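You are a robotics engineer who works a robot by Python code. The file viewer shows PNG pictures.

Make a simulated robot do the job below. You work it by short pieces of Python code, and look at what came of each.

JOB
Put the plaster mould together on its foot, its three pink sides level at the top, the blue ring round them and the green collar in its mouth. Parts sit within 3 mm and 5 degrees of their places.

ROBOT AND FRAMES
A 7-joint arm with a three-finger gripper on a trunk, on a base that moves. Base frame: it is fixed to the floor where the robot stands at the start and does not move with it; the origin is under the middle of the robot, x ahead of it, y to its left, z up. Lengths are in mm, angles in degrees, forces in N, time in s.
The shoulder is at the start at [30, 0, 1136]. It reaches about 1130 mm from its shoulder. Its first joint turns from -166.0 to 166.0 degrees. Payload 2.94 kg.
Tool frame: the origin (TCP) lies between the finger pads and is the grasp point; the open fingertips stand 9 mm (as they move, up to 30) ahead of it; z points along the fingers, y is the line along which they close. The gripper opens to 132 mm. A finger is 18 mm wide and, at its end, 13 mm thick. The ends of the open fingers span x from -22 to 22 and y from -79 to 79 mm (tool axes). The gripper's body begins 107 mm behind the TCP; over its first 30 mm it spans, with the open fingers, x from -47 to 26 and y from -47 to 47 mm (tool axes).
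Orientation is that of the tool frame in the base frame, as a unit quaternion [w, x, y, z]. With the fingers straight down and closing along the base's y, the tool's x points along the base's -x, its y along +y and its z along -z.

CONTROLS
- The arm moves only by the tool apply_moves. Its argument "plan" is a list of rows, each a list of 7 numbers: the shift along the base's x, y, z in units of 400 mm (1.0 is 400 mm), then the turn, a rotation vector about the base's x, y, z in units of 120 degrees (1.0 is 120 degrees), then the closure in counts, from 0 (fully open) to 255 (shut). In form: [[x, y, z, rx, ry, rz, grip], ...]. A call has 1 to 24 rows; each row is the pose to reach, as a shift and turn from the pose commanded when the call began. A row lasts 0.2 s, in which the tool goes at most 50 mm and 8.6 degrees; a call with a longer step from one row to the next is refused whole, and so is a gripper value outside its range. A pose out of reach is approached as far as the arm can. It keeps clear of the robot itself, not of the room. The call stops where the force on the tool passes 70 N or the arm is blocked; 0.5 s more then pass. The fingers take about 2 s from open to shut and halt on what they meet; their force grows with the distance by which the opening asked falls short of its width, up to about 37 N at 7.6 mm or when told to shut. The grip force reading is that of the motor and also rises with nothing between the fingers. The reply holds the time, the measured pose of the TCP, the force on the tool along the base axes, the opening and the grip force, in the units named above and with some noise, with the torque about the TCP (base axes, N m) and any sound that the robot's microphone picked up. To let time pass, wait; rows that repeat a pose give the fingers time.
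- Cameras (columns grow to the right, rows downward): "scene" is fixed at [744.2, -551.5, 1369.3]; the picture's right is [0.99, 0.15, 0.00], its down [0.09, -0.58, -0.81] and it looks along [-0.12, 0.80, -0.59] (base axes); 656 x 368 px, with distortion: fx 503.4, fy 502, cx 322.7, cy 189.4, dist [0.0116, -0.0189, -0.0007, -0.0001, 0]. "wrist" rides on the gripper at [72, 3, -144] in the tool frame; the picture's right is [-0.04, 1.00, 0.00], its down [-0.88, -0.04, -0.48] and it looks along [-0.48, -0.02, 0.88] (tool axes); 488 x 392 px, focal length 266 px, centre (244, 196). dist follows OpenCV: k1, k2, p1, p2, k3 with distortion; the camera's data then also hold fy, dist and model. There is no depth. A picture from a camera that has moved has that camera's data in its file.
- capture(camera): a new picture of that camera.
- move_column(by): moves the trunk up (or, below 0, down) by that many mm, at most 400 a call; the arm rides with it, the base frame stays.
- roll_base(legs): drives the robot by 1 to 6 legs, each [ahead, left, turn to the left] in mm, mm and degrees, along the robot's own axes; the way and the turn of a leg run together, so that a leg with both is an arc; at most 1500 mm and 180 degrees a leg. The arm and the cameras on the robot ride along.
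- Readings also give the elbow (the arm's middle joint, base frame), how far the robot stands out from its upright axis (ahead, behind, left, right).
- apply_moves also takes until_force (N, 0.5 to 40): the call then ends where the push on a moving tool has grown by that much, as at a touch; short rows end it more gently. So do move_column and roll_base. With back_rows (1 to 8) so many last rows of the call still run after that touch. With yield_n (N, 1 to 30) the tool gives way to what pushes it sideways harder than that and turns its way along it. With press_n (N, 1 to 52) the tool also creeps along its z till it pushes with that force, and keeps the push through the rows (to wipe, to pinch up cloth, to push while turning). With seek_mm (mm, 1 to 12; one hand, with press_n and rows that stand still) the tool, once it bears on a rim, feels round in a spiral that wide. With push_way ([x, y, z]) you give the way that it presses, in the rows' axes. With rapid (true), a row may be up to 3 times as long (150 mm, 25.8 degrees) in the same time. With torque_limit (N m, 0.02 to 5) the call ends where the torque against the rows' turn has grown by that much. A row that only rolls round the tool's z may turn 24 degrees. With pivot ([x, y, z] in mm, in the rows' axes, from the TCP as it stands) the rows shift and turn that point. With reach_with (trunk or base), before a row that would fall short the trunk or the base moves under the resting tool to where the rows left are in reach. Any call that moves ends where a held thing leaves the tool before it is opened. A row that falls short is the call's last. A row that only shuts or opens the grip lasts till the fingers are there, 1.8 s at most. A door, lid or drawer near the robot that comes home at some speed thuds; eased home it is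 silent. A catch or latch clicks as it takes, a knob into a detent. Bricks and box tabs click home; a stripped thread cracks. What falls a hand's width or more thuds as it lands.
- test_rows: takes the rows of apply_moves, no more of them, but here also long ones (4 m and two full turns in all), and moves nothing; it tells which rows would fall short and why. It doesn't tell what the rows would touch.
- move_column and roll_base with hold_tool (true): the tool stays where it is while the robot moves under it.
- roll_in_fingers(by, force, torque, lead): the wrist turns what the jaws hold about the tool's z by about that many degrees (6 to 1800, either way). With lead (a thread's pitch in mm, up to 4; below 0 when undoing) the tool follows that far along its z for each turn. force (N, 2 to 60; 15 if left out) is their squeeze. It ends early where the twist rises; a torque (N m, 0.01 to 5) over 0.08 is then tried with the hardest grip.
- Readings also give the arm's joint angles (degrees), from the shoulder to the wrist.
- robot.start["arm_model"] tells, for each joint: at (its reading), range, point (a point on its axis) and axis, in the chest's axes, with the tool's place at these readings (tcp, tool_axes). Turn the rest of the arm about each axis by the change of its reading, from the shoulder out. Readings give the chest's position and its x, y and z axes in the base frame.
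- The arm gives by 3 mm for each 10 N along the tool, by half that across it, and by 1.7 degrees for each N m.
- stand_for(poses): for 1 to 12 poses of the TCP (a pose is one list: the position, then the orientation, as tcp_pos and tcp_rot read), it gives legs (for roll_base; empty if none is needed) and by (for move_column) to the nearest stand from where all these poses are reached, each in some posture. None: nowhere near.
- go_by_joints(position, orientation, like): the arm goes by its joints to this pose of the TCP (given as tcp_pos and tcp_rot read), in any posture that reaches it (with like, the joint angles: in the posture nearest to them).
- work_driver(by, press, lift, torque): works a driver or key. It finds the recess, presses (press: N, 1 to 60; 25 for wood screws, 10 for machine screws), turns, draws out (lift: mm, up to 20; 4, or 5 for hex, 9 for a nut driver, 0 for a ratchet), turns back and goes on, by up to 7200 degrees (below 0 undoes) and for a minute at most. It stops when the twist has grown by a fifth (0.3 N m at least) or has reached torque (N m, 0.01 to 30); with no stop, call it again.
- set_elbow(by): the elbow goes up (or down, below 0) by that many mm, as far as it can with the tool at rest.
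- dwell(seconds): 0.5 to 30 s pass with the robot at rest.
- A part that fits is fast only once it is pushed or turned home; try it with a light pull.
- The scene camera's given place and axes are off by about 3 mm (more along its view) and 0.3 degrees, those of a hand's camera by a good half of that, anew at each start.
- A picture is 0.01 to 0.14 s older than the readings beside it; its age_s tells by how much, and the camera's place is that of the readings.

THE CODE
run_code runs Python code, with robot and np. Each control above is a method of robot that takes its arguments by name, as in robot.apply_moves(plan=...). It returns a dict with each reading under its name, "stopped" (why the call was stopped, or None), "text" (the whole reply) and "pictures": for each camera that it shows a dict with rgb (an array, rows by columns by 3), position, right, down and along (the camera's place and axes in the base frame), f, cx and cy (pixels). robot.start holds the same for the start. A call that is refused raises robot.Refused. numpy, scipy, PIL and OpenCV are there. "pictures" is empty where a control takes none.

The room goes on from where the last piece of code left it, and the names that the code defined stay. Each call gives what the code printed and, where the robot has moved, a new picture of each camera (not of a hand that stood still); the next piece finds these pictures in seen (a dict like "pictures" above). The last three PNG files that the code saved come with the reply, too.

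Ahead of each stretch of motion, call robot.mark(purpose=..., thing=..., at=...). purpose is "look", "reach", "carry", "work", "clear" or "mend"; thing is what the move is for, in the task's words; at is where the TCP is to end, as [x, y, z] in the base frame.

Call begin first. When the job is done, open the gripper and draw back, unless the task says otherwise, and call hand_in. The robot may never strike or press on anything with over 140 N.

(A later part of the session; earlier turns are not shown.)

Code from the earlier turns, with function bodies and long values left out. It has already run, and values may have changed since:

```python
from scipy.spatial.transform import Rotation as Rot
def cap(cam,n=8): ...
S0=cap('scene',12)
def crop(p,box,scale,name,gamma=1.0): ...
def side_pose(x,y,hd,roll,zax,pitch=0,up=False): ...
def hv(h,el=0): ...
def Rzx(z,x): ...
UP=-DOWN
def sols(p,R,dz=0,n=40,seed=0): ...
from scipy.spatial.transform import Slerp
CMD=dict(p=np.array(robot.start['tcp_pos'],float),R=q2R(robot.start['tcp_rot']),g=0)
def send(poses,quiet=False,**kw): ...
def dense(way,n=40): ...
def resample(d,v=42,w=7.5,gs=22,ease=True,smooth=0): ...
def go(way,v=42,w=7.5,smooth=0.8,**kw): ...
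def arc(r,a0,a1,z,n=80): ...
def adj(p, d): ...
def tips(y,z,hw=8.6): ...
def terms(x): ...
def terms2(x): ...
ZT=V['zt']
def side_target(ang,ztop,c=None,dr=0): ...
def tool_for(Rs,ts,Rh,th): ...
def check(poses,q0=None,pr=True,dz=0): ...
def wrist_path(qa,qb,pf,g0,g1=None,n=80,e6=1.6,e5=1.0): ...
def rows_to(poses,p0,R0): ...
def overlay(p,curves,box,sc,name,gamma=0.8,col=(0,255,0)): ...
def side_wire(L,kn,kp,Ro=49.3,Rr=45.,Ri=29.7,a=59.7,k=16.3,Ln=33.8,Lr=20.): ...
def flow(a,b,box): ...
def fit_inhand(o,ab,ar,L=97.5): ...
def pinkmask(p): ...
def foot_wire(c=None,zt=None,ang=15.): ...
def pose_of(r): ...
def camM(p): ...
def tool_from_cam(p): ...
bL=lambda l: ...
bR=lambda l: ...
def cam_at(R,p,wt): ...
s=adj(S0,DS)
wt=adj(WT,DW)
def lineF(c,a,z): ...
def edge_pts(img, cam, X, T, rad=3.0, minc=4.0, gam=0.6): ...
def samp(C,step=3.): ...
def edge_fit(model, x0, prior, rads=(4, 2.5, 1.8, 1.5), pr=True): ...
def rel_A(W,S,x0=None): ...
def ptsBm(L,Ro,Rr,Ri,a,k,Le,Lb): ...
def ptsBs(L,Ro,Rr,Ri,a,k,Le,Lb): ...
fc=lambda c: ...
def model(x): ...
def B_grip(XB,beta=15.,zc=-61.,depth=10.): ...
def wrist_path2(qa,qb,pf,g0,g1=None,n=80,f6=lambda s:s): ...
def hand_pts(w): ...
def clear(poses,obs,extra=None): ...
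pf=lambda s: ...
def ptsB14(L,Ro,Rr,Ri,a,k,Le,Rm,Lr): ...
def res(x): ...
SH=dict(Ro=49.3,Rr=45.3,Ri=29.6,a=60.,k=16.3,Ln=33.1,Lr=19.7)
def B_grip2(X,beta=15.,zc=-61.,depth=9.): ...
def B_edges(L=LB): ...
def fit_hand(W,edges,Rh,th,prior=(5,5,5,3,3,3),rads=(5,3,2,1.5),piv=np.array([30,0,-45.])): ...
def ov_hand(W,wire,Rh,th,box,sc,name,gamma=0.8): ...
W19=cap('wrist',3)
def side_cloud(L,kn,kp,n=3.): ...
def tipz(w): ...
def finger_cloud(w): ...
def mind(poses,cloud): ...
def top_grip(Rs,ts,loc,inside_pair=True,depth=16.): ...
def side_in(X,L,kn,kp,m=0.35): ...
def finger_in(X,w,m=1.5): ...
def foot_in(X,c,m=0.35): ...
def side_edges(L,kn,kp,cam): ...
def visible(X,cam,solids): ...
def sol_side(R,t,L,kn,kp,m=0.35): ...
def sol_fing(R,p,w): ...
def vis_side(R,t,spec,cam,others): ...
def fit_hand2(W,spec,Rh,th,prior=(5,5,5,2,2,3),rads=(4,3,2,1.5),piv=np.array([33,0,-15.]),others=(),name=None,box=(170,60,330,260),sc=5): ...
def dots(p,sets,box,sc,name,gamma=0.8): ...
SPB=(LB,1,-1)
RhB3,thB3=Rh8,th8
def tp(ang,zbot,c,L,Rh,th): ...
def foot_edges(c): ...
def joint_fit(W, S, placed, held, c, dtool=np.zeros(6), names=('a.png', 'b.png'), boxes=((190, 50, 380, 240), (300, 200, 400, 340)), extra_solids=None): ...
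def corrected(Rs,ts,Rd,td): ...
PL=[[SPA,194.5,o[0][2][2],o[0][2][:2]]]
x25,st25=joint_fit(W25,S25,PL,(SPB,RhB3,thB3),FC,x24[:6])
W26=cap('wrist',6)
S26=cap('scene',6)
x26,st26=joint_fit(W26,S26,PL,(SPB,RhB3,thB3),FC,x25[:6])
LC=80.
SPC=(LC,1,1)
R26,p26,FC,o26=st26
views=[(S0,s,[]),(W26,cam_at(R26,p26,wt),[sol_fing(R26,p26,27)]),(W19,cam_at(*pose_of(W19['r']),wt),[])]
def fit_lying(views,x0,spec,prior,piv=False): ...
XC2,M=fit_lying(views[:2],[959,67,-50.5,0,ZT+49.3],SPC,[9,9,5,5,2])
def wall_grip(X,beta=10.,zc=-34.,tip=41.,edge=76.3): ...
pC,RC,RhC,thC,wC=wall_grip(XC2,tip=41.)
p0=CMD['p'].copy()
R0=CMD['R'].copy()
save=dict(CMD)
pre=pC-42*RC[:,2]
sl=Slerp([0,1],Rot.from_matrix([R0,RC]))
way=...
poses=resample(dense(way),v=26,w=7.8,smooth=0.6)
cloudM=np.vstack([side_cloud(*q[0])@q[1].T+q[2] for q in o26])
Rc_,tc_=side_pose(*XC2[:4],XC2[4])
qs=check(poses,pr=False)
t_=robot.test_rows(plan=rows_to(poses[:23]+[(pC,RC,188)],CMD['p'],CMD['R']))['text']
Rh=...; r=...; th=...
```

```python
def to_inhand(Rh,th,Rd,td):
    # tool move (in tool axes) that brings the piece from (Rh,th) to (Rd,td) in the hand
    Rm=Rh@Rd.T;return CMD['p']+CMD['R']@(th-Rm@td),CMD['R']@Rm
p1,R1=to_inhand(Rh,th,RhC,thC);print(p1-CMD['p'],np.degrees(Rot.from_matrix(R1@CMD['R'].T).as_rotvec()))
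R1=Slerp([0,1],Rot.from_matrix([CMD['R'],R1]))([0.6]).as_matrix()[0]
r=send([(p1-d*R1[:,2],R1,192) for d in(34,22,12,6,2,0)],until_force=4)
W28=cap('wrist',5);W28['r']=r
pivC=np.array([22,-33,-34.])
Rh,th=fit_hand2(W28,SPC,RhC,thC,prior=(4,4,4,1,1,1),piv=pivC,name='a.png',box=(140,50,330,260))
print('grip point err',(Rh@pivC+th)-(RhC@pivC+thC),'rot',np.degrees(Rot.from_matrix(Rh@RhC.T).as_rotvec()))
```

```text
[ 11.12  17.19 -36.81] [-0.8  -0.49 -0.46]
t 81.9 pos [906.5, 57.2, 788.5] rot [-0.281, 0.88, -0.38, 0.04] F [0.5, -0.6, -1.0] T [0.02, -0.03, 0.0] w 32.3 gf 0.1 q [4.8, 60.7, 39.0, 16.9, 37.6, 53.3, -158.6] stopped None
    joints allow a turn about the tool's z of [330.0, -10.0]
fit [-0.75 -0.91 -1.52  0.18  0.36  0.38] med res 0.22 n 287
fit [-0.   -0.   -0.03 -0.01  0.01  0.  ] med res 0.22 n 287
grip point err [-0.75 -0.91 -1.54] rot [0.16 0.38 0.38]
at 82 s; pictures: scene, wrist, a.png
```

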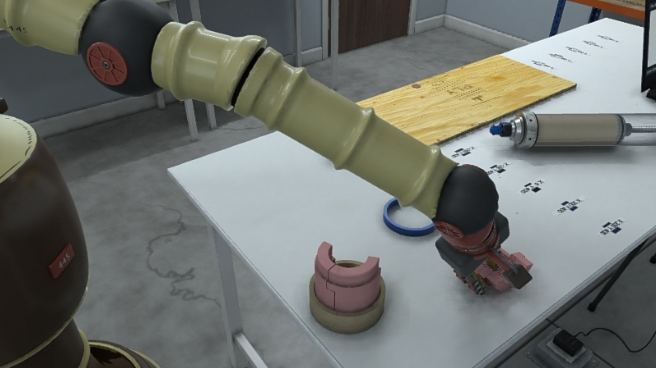

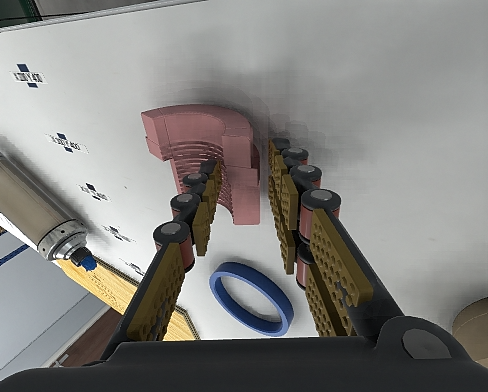

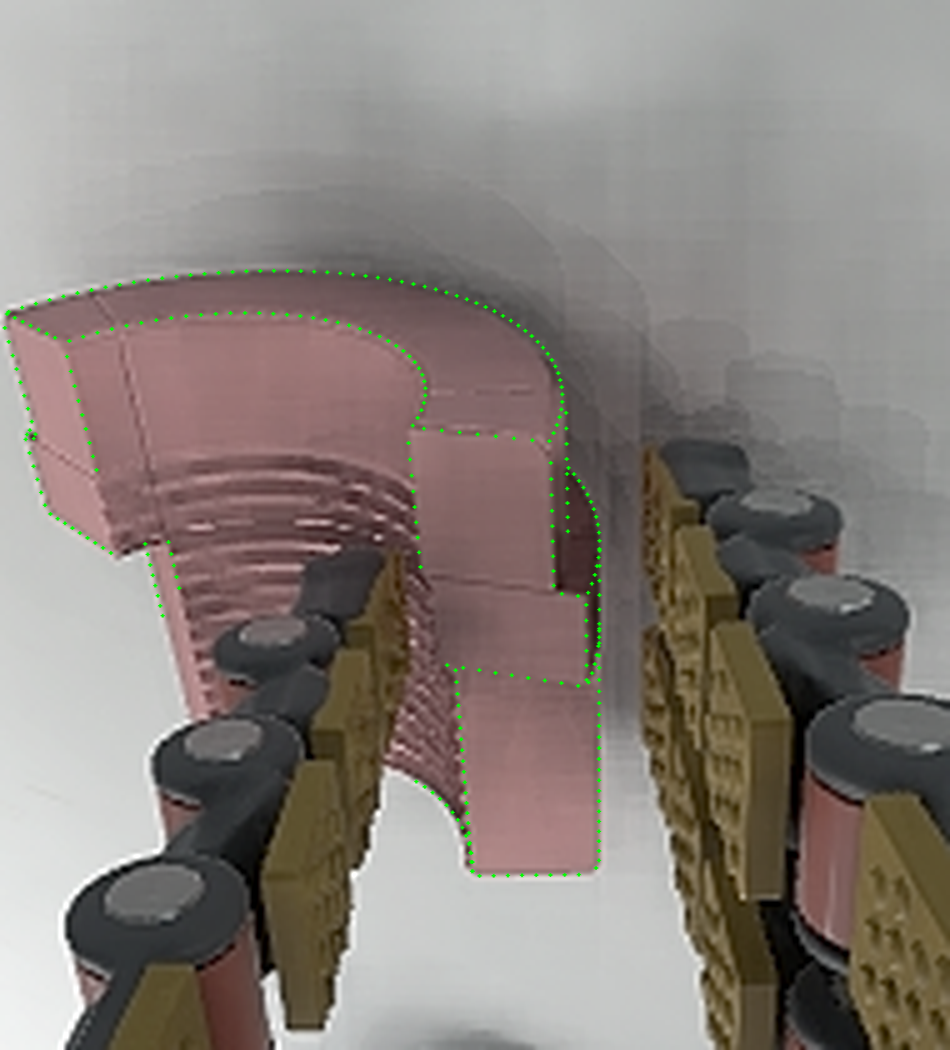

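```python
R1=CMD['R'].copy();p1=CMD['p']+R1@np.array([0,-0.8,0])
r=send([(p1,R1,196),(p1,R1,232),(p1,R1,232),(p1,R1,232)])
W29=cap('wrist',3);W29['r']=r
Rh1,th1=fit_hand2(W29,SPC,Rh,th+[0,0.9,0],prior=(4,4,4,3,3,3),rads=(5,3,2,1.5),piv=pivC,name='a.png',box=(140,50,330,260))
er=np.degrees(Rot.from_matrix(Rh1@RhC.T).as_rotvec());print('grip point err',(Rh1@pivC+th1)-(RhC@pivC+thC),'rot',er)
if 18<r['width']<25 and np.abs(er[1:]).max()<3 and abs(er[0])<8:
    r=send([(p1+[0,0,4],R1,232),(p1+[0,0,12],R1,232),(p1+[0,0,12],R1,232),(p1+[0,0,12],R1,232)])
    W30=cap('wrist',4);W30['r']=r
    Rh2,th2=fit_hand2(W30,SPC,Rh1,th1,prior=(4,4,4,3,3,3),rads=(5,3,2,1.5),piv=pivC,name='b.png',box=(140,50,330,260))
    print('grip point err',(Rh2@pivC+th2)-(RhC@pivC+thC),'rot',np.degrees(Rot.from_matrix(Rh2@RhC.T).as_rotvec()))
```

```text
t 83.8 pos [906.5, 58.4, 789.0] rot [-0.281, 0.879, -0.382, 0.042] F [-1.3, -0.1, 0.0] T [-0.04, 0.01, 0.01] w 21.6 gf 33.7 q [4.8, 60.3, 39.3, 17.1, 37.6, 52.8, -158.5] stopped None
    mean force [-0.48, 0.01, -0.15]
    joints allow a turn about the tool's z of [330.0, -10.0]
fit [-0.63 -0.24  1.58  0.3  -0.59  0.09] med res 0.27 n 253
fit [ 0.04  0.03 -0.07 -0.01  0.   -0.05] med res 0.25 n 256
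grip point err [-1.34 -0.22 -0.03] rot [ 0.45 -0.21  0.44]
t 84.7 pos [907.7, 59.6, 800.7] rot [-0.281, 0.879, -0.382, 0.042] F [0.3, -0.6, -2.2] T [-0.03, 0.06, 0.03] w 21.6 gf 33.8 q [4.8, 58.6, 39.8, 17.8, 37.4, 53.2, -158.1] stopped None
    mean force [-0.09, -0.17, -1.34]
    joints allow a turn about the tool's z of [330.0, -10.0]
fit [-0.18 -0.08  0.18  0.02  0.09  0.1 ] med res 0.23 n 257
fit [ 0.03  0.01 -0.05 -0.02  0.01 -0.03] med res 0.23 n 258
grip point err [-1.49 -0.28  0.1 ] rot [ 0.45 -0.12  0.5 ]
at 85 s; pictures: scene, wrist, a.png, b.png
```

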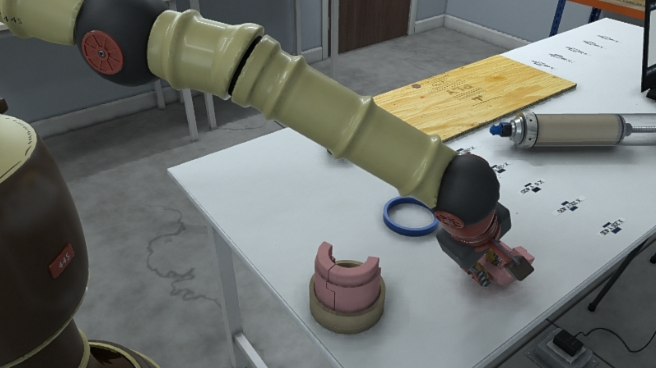

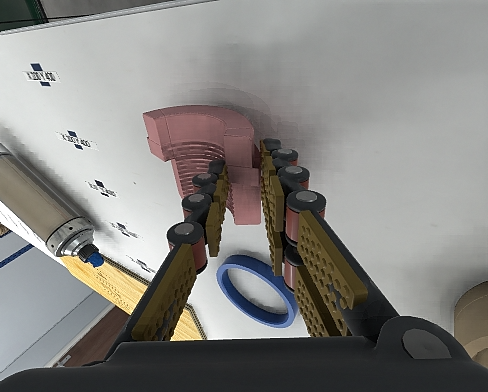

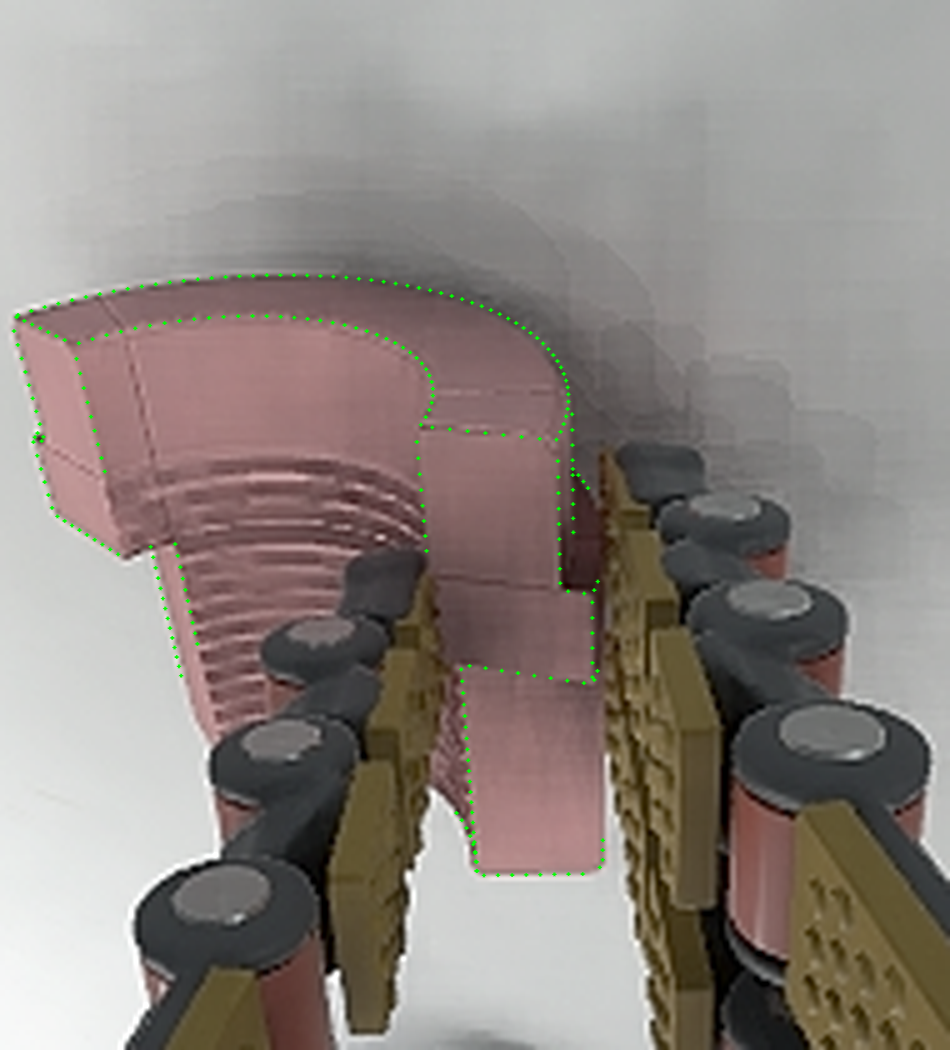

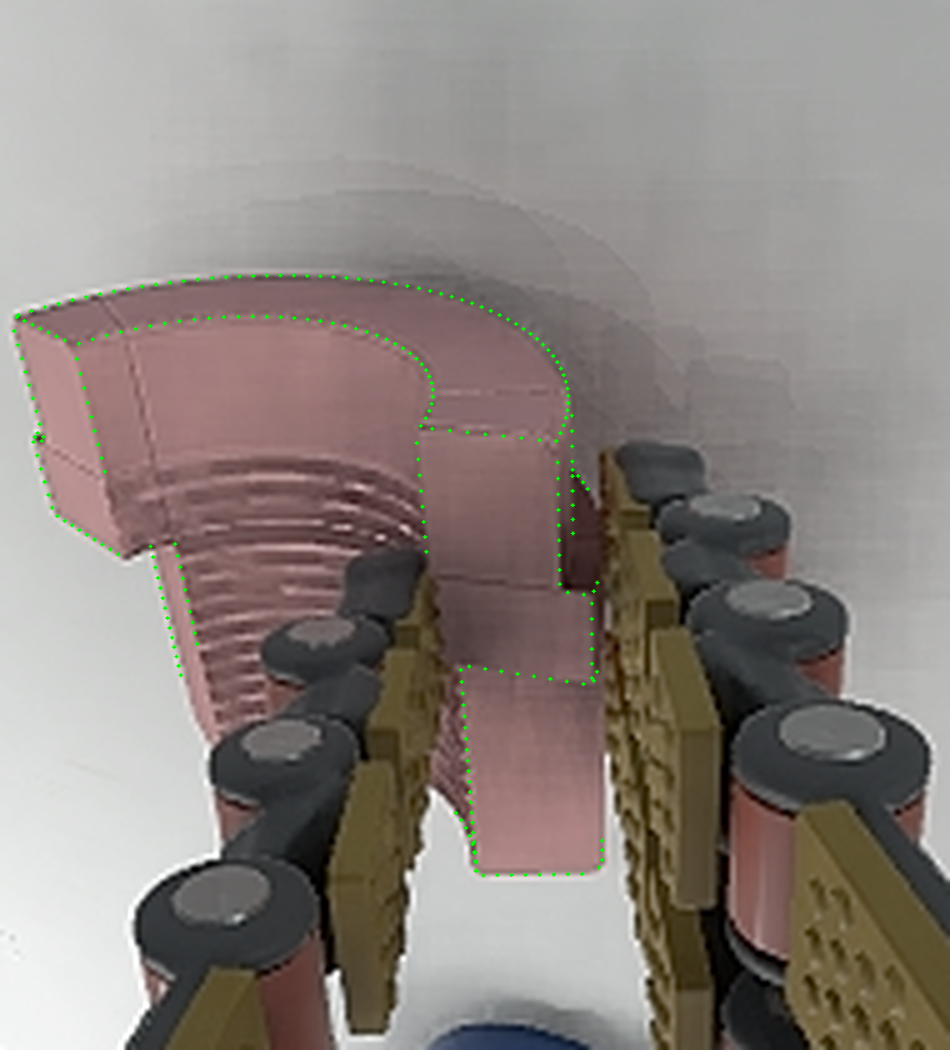

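```python
RhC2,thC2=Rh2,th2
SC=np.array([612.,172.]);psi=266.
pD,RD=tp(psi,741.3,SC,LC,RhC2,thC2);print(pD,RD[:,2])
PC_=side_cloud(*SPC,n=8.)@RhC2.T+thC2
pc=CMD['p'].copy();Rc0=CMD['R'].copy();sl=Slerp([0,1],Rot.from_matrix([Rc0,RD]));print(np.degrees(Rot.from_matrix(RD@Rc0.T).magnitude()))
S_=lambda u:sl([u]).as_matrix()[0]
way=[(pc+[-8,4,22],S_(0.02),232),(np.array([815,135,852.]),S_(0.36),232),(np.array([680,180,845.]),S_(0.72),232),(pD+[0,0,26],RD,232),(pD+[0,0,9],RD,232)]
poses=resample(dense(way),v=28,w=6.5,smooth=1.2);print(len(poses))
OB=[(FC,55,855),(np.array([633.7,457]),40,774),(np.array([795,232]),55,758)]
print(clear(poses,OB,PC_).T)
qs=check(poses,pr=False);print(np.round(qs[::3]+qs[-1:]))
X=hand_pts(21.6)@RD.T+pD;print('lowest',np.sort(X[:,2]-741.3)[:8])
print(robot.test_rows(plan=rows_to(poses[:23]+[(pD,RD,232)],CMD['p'],CMD['R']))['text'])
```

```text
[567.8  173.54 792.57] [ 0.45 -0.88 -0.17]
98.05667488235517
18
[[ 63.  62.  65.  73.  80.  90.  89.  85.  79.  73.  74.  78.  81.  80.  81.  85.  90.  91.]
 [387. 373. 357. 340. 324. 308. 282. 256. 229. 204. 181. 159. 139. 122. 111. 106. 109. 109.]
 [ 96.  84.  72.  59.  48.  38.  29.  21.  16.  15.  15.  17.  23.  41.  65.  89. 110. 108.]
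 [ 22.  28.  30.  31.  32.  33.  33.  32.  30.  29.  28.  28.  28.  26.  25.  23.  19.   8.]]
[[   4.   58.   40.   18.   36.   53. -157.]
 [  -4.   36.   54.   34.   16.   32. -138.]
 [ -15.   23.   69.   33.  -30.   31.  -90.]
 [ -26.   18.   83.   28.  -57.   47.  -60.]
 [ -36.   22.   86.   26.  -67.   68.  -46.]
 [ -43.   32.   85.   23.  -70.   87.  -38.]
 [ -44.   39.   84.   21.  -70.   92.  -35.]]
lowest [19.55 20.03 20.51 22.59 22.79 25.55 25.68 25.88]
every row is in reach
at 85 s; pictures: scene, wrist
```

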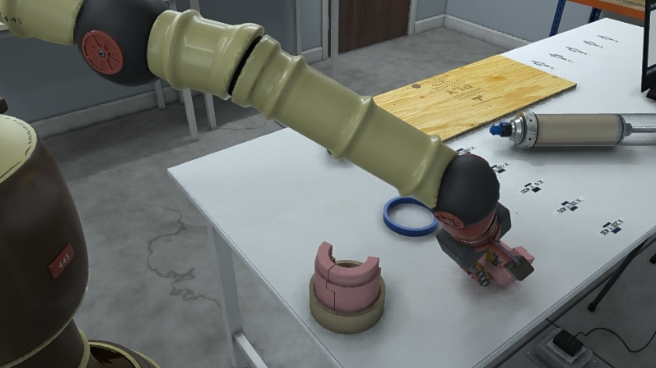

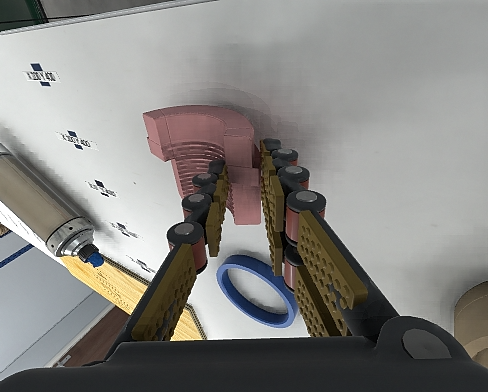

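```python
SC=np.array([635.,168.]);pD,RD=tp(psi,741.3,SC,LC,RhC2,thC2)
way=[(pc+[-8,4,24],S_(0.02),232),(np.array([820,130,860.]),S_(0.36),232),(np.array([690,172,853.]),S_(0.72),232),(pD+[0,0,28],RD,232),(pD+[0,0,9],RD,232)]
poses=resample(dense(way),v=28,w=6.5,smooth=1.2);cl=clear(poses,OB,PC_);print(cl.min(0))
t_=robot.test_rows(plan=rows_to(poses[:23]+[(pD,RD,232)],CMD['p'],CMD['R']))['text'];print(t_)
if t_.startswith('every') and cl[:,:3].min()>15:
    robot.mark(purpose='carry',thing='short pink side',at=[float(v) for v in pD])
    r=send(poses)
    W31=cap('wrist',5);W31['r']=r;S31=cap('scene',6)
    Rh3,th3=fit_hand2(W31,SPC,RhC2,thC2,prior=(4,4,4,3,3,3),rads=(5,3,2,1.5),piv=pivC,name='a.png',box=(140,50,330,260))
    Rt_,pt_=pose_of(r);print('up',(Rt_@Rh3)[:,2].round(4).tolist(),'bottom',Rt_@(Rh3@[30,0,-LC]+th3)+pt_)
    overlay(s|{'rgb':S31['rgb']},[(c@Rh3.T+th3)@Rt_.T+pt_ for c in side_wire(LC,1,1,**SH)],(230,130,390,270),7,'b.png')
```

```text
[63. 95. 24.  8.]
every row is in reach
t 88.9 pos [589.5, 169.7, 801.0] rot [0.336, 0.658, -0.397, 0.544] F [0.3, -0.1, -1.1] T [0.05, 0.07, 0.0] w 21.6 gf 33.3 q [-42.7, 39.7, 76.4, 29.7, -71.4, 89.7, -33.2] stopped None
    joints allow a turn about the tool's z of [210.0, -150.0]
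fit [-0.07  0.08  0.19 -0.07 -0.04 -0.06] med res 0.26 n 248
fit [-0.03 -0.03  0.11  0.04 -0.04  0.05] med res 0.27 n 248
up [0.0059, -0.0102, 0.9999] bottom [631.55 138.7  749.04]
at 89 s; pictures: scene, wrist, a.png, b.png
```

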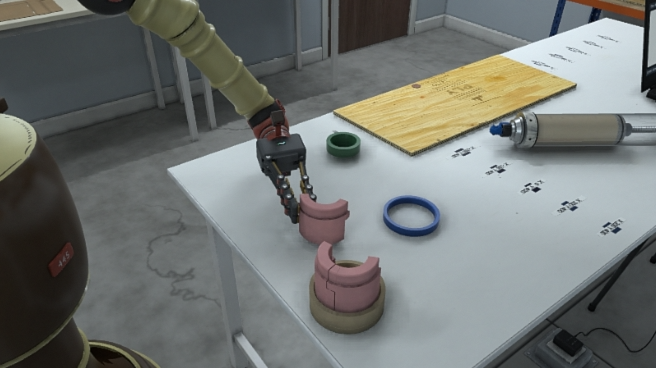

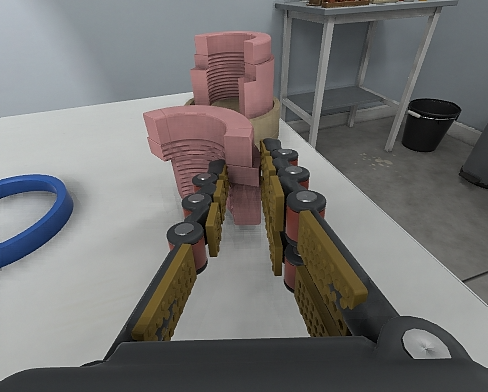

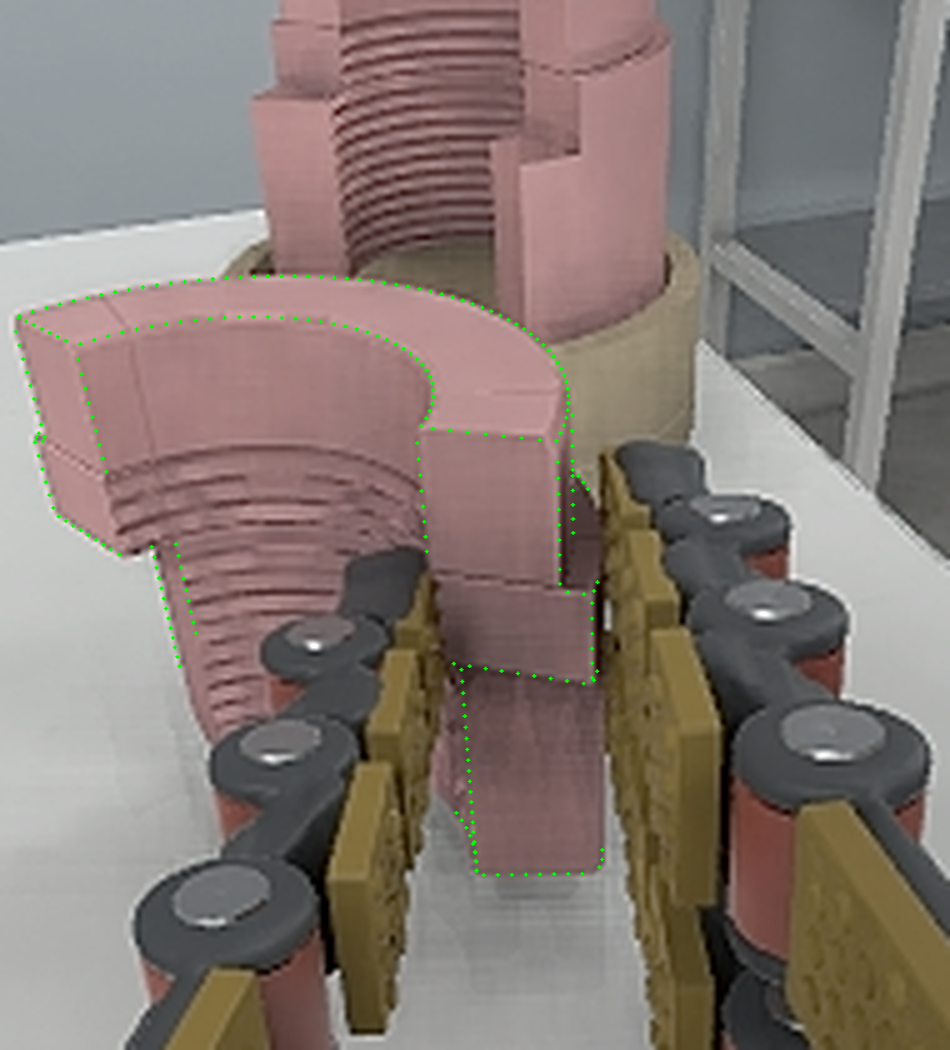

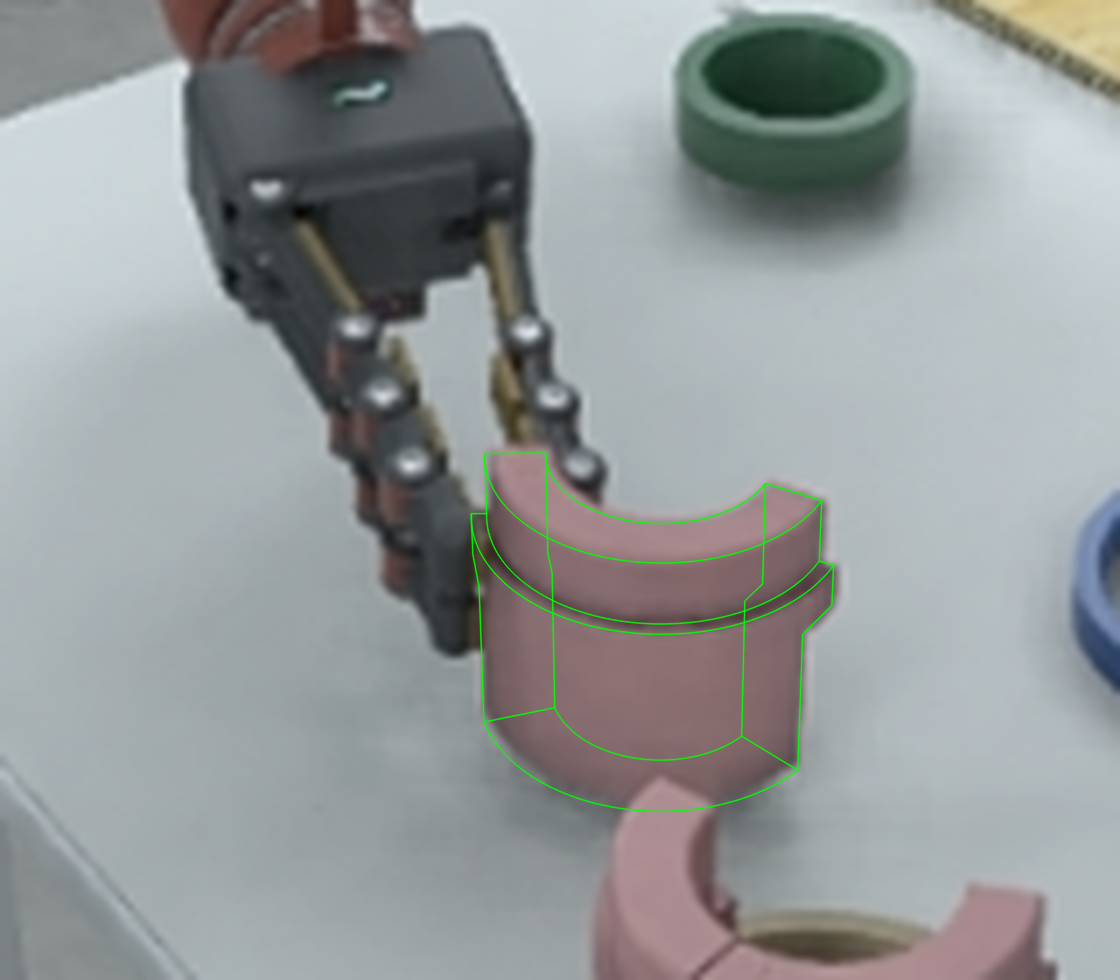

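```python
p0=CMD['p'].copy()
r=send([(p0+[0,0,-z],RD,232) for z in (3,6,8,10,12,14)],until_force=3)
W32=cap('wrist',3);W32['r']=r
Rh4,th4=fit_hand2(W32,SPC,Rh3,th3,prior=(4,4,4,3,3,3),piv=pivC)
Rt_,pt_=pose_of(r);print('up',(Rt_@Rh4)[:,2].round(4).tolist(),'bottom',Rt_@(Rh4@[30,0,-LC]+th4)+pt_)
RsC=Rt_@Rh4;bC=Rt_@(Rh4@[0,0,-LC]+th4)+pt_;angC=np.degrees(np.arctan2(RsC[1,0],RsC[0,0]))%360;print(bC,angC)
RsC,tsC=side_target(angC,741.5+LC,bC[:2])
pG,RG_,RhG,thG=top_grip(RsC,tsC,-8.,inside_pair=False);print(pG,RG_[:,0],thG)
p0=CMD['p'].copy();R0=CMD['R'].copy()
save=dict(CMD);CMD['g']=184
sl=Slerp([0,1],Rot.from_matrix([R0,RG_]));print(np.degrees(Rot.from_matrix(RG_@R0.T).as_rotvec()))
p1=p0-36*R0[:,2]+[0,0,4]
way=[(p1,R0,184),(p1+[4,-2,52],sl([0.28]).as_matrix()[0],184),(pG+[-22,26,48],sl([0.72]).as_matrix()[0],186),(pG+[0,0,34],RG_,188)]
poses=resample(dense(way),v=30,w=7.5,smooth=0.8);CMD.update(save);print(len(poses))
print(mind(poses,side_cloud(*SPC)@RsC.T+tsC));print(clear(poses,OB).T)
qs=check(poses,pr=False);print(np.round(qs[::3]+qs[-1:]))
print(robot.test_rows(plan=rows_to(poses[:23]+[(pG,RG_,188)],CMD['p'],CMD['R']))['text'])
```

```text
t 90.7 pos [590.3, 170.8, 791.9] rot [0.337, 0.654, -0.396, 0.55] F [0.2, -0.6, 1.5] T [-0.04, -0.1, -0.02] w 21.6 gf 33.0 q [-42.8, 42.2, 75.4, 28.8, -71.7, 90.3, -32.3] stopped stopped in row 6: the force on the tool changed by as much as was asked; the commanded pose now lies on the row's line, as far along as the tool got
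    joints allow a turn about the tool's z of [210.0, -150.0]
    stopped in row 6 the force on the tool changed by as much as was asked; the commanded pose now lies on the row's line, as far along as the tool got
fit [ 0.08 -0.02 -0.1  -0.08  0.   -0.09] med res 0.25 n 245
fit [-0.01 -0.   -0.01  0.    0.    0.01] med res 0.26 n 243
up [-0.0035, 0.0005, 1.0] bottom [632.85 139.36 740.75]
[634.8  169.29 740.75] 266.2706815877874
[627.48 134.03 835.  ] [ 0.98 -0.2   0.  ] [  0.   -36.02  13.5 ]
[50.12 65.65 41.88]
15
[ 7. 13. 14. 15. 18. 19. 17. 18. 21. 25. 28. 26. 24. 21. 20.]
[[132. 149. 149. 145. 140. 132. 121. 111. 101.  92.  83.  74.  66.  59.  55.]
 [ 92.  89. 106. 127. 146. 164. 182. 201. 220. 234. 238. 242. 246. 250. 253.]
 [121. 126. 129. 133. 138. 141. 142. 141. 142. 143. 143. 141. 138. 135. 134.]
 [ 21.  34.  47.  60.  72.  81.  85.  89.  93.  98. 102. 101.  98.  97.  96.]]
[[ -44.   43.   74.   28.  -71.   91.  -33.]
 [ -45.   24.   80.   39.  -67.   78.  -43.]
 [ -39.    6.   81.   52.  -60.   59.  -62.]
 [ -28.    0.   74.   62.  -43.   43.  -93.]
 [ -17.    7.   65.   62.  -12.   42. -137.]
 [ -13.   13.   61.   58.   -0.   49. -156.]]
every row is in reach
at 91 s; pictures: scene, wrist
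```

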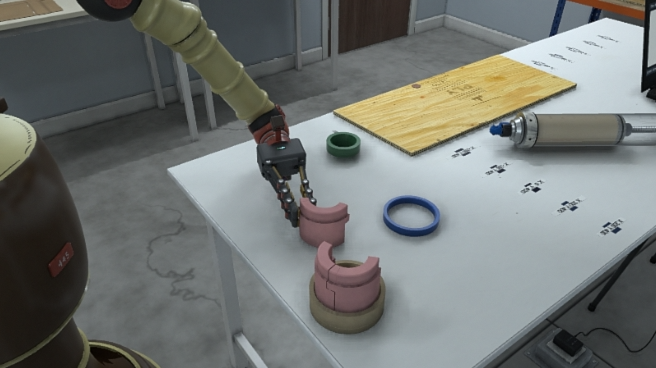

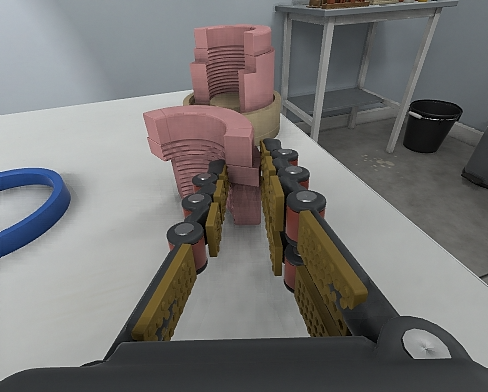

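```python
robot.mark(purpose='clear',thing='short pink side',at=[float(v) for v in p0])
r=send([(p0,R0,184)])
robot.mark(purpose='reach',thing='short pink side',at=[float(v) for v in pG])
r=send(poses)
W33=cap('wrist',8);W33['r']=r;S33=cap('scene',6)
Rt_,pt_=pose_of(r)
Rh5,th5=fit_hand2(W33,SPC,Rt_.T@RsC,Rt_.T@(tsC-pt_),prior=(5,5,2,.3,.3,3),rads=(6,4,2.5,1.5),name='a.png')
print('axis in tool',th5,'want',thG,'rot',np.degrees(Rot.from_matrix(Rh5@RhG.T).as_rotvec()))
print('world',Rt_@th5+pt_,tsC)
```

```text
t 91.5 pos [590.4, 170.6, 791.9] rot [0.336, 0.655, -0.398, 0.548] F [0.2, 0.2, 0.9] T [0.0, 0.0, 0.0] w 36.8 gf 0.1 q [-42.8, 41.8, 75.5, 28.9, -71.6, 89.9, -32.2] stopped None
    mean force [0.03, -0.47, 0.46]
    joints allow a turn about the tool's z of [210.0, -150.0]
t 95.5 pos [627.5, 133.7, 868.2] rot [-0.001, 0.995, -0.099, -0.005] F [-0.5, 0.5, -0.6] T [-0.02, 0.05, -0.01] w 38.8 gf 0.0 q [-12.5, 12.9, 58.5, 60.7, 0.4, 48.1, -156.5] stopped None
    joints allow a turn about the tool's z of [320.0, -10.0]
fit [-0.31  1.79 -1.93  0.13  0.42  0.71] med res 0.12 n 273
fit [-0.01  0.    0.04  0.02  0.03 -0.01] med res 0.12 n 277
axis in tool [  0.58 -34.5   44.78] want [  0.   -36.02  13.5 ] rot [0.1  1.03 1.06]
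world [634.43 167.55 823.45] [634.8  169.29 821.5 ]
at 95 s; pictures: scene, wrist, a.png
```

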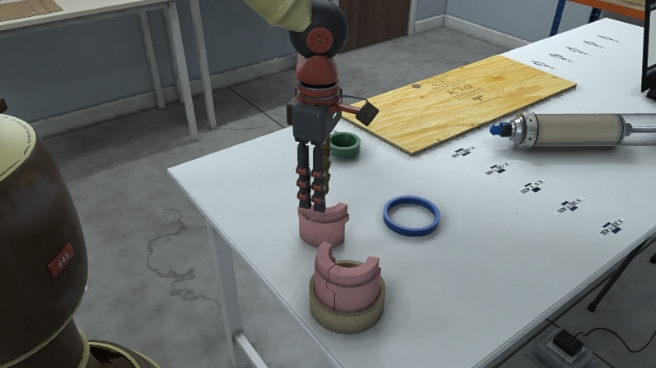

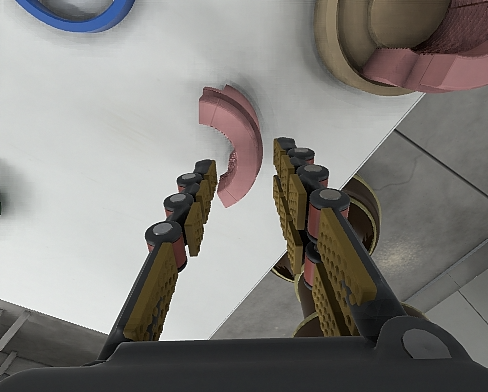

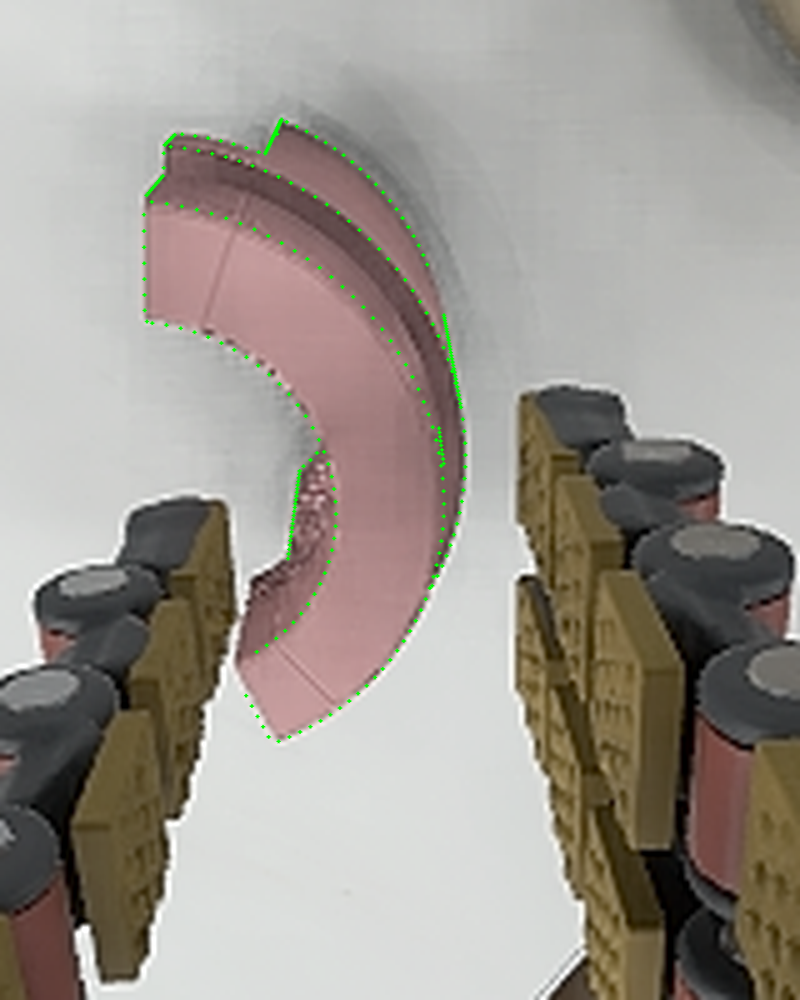

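```python
pv=np.array([36*np.cos(np.radians(-8)),36*np.sin(np.radians(-8)),-8.])
d=(Rh5@pv+th5)-(RhG@pv+thG);print(d)
R0=CMD['R']@Rot.from_euler('y',0.4,degrees=True).as_matrix();p0=CMD['p']+CMD['R']@(d+[0,0,0.8])
r=go([(CMD['p']+CMD['R']@(d*[1,1,0.35]),R0,188),(p0,R0,192)],v=14,smooth=0.3)
W34=cap('wrist',3);W34['r']=r
Rh6,th6=fit_hand2(W34,SPC,Rh5,RhG@pv+thG-Rh5@pv,prior=(5,5,3,.4,.4,3),name='a.png')
d=(Rh6@pv+th6)-(RhG@pv+thG);print('err',d,np.degrees(Rot.from_matrix(Rh6@RhG.T).as_rotvec()))
if np.abs(d[:2]).max()<2.5 and r['wrist_force'][2]<3:
    p0=p0+R0@(d*[0.7,0.7,0])
    r=send([(p0,R0,196),(p0,R0,238),(p0,R0,238),(p0,R0,238)])
    W35=cap('wrist',3);W35['r']=r
    Rh7,th7=fit_hand2(W35,SPC,Rh6,th6-d*[0.7,1,0],name='b.png');print(th7,np.degrees(Rot.from_matrix(Rh7@RhG.T).as_rotvec()))
    if 15<r['width']<22:
        r=send([(p0+[0,0,4],R0,238),(p0+[0,0,12],R0,238),(p0+[0,0,12],R0,238),(p0+[0,0,12],R0,238)])
        W36=cap('wrist',5);W36['r']=r;S36=cap('scene',5)
        Rh8,th8=fit_hand2(W36,SPC,Rh7,th7,name='c.png');print(th8,np.degrees(Rot.from_matrix(Rh8@RhG.T).as_rotvec()))
```

```text
[ 0.06  1.49 31.35]
t 97.2 pos [626.5, 132.3, 836.7] rot [0.001, 0.995, -0.099, -0.003] F [0.0, -0.5, 0.5] T [-0.01, 0.02, 0.02] w 32.6 gf 0.0 q [-12.4, 15.2, 59.5, 60.2, 0.1, 45.1, -156.3] stopped None
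    joints allow a turn about the tool's z of [320.0, -10.0]
fit [ 0.02 -0.59  0.63  0.1  -0.39 -0.1 ] med res 0.13 n 254
fit [ 0.02  0.01  0.04  0.02 -0.05 -0.03] med res 0.12 n 250
err [ 0.1  -0.55  0.65] [0.21 0.59 0.94]
t 98.9 pos [626.2, 132.4, 837.3] rot [0.0, 0.995, -0.1, -0.005] F [0.8, 0.2, -0.2] T [0.05, -0.01, -0.02] w 18.0 gf 33.8 q [-12.5, 15.4, 59.4, 60.1, 0.1, 45.2, -156.2] stopped None
    mean force [0.15, 0.11, 0.37]
    joints allow a turn about the tool's z of [320.0, -10.0]
fit [ 0.09 -0.09  0.15 -0.21  0.1  -1.33] med res 0.1 n 156
fit [-0.    0.01  0.05  0.02  0.   -0.02] med res 0.09 n 156
[ -0.18 -36.    14.32] [ 0.03  0.69 -0.42]
t 100.3 pos [627.5, 132.7, 847.7] rot [0.0, 0.995, -0.101, -0.002] F [-0.6, -0.4, -1.4] T [-0.04, 0.01, 0.0] w 18.0 gf 34.6 q [-12.4, 13.9, 60.0, 59.8, 0.1, 46.3, -156.2] stopped None
    mean force [-0.11, 0.13, -1.35]
    joints allow a turn about the tool's z of [320.0, -10.0]
fit [ 0.   -0.01 -0.06  0.02 -0.04  0.06] med res 0.08 n 157
fit [ 0.  0. -0. -0. -0. -0.] med res 0.08 n 157
[ -0.13 -36.    14.25] [ 0.04  0.65 -0.36]
at 100 s; pictures: scene, wrist, a.png, b.png, c.png
```

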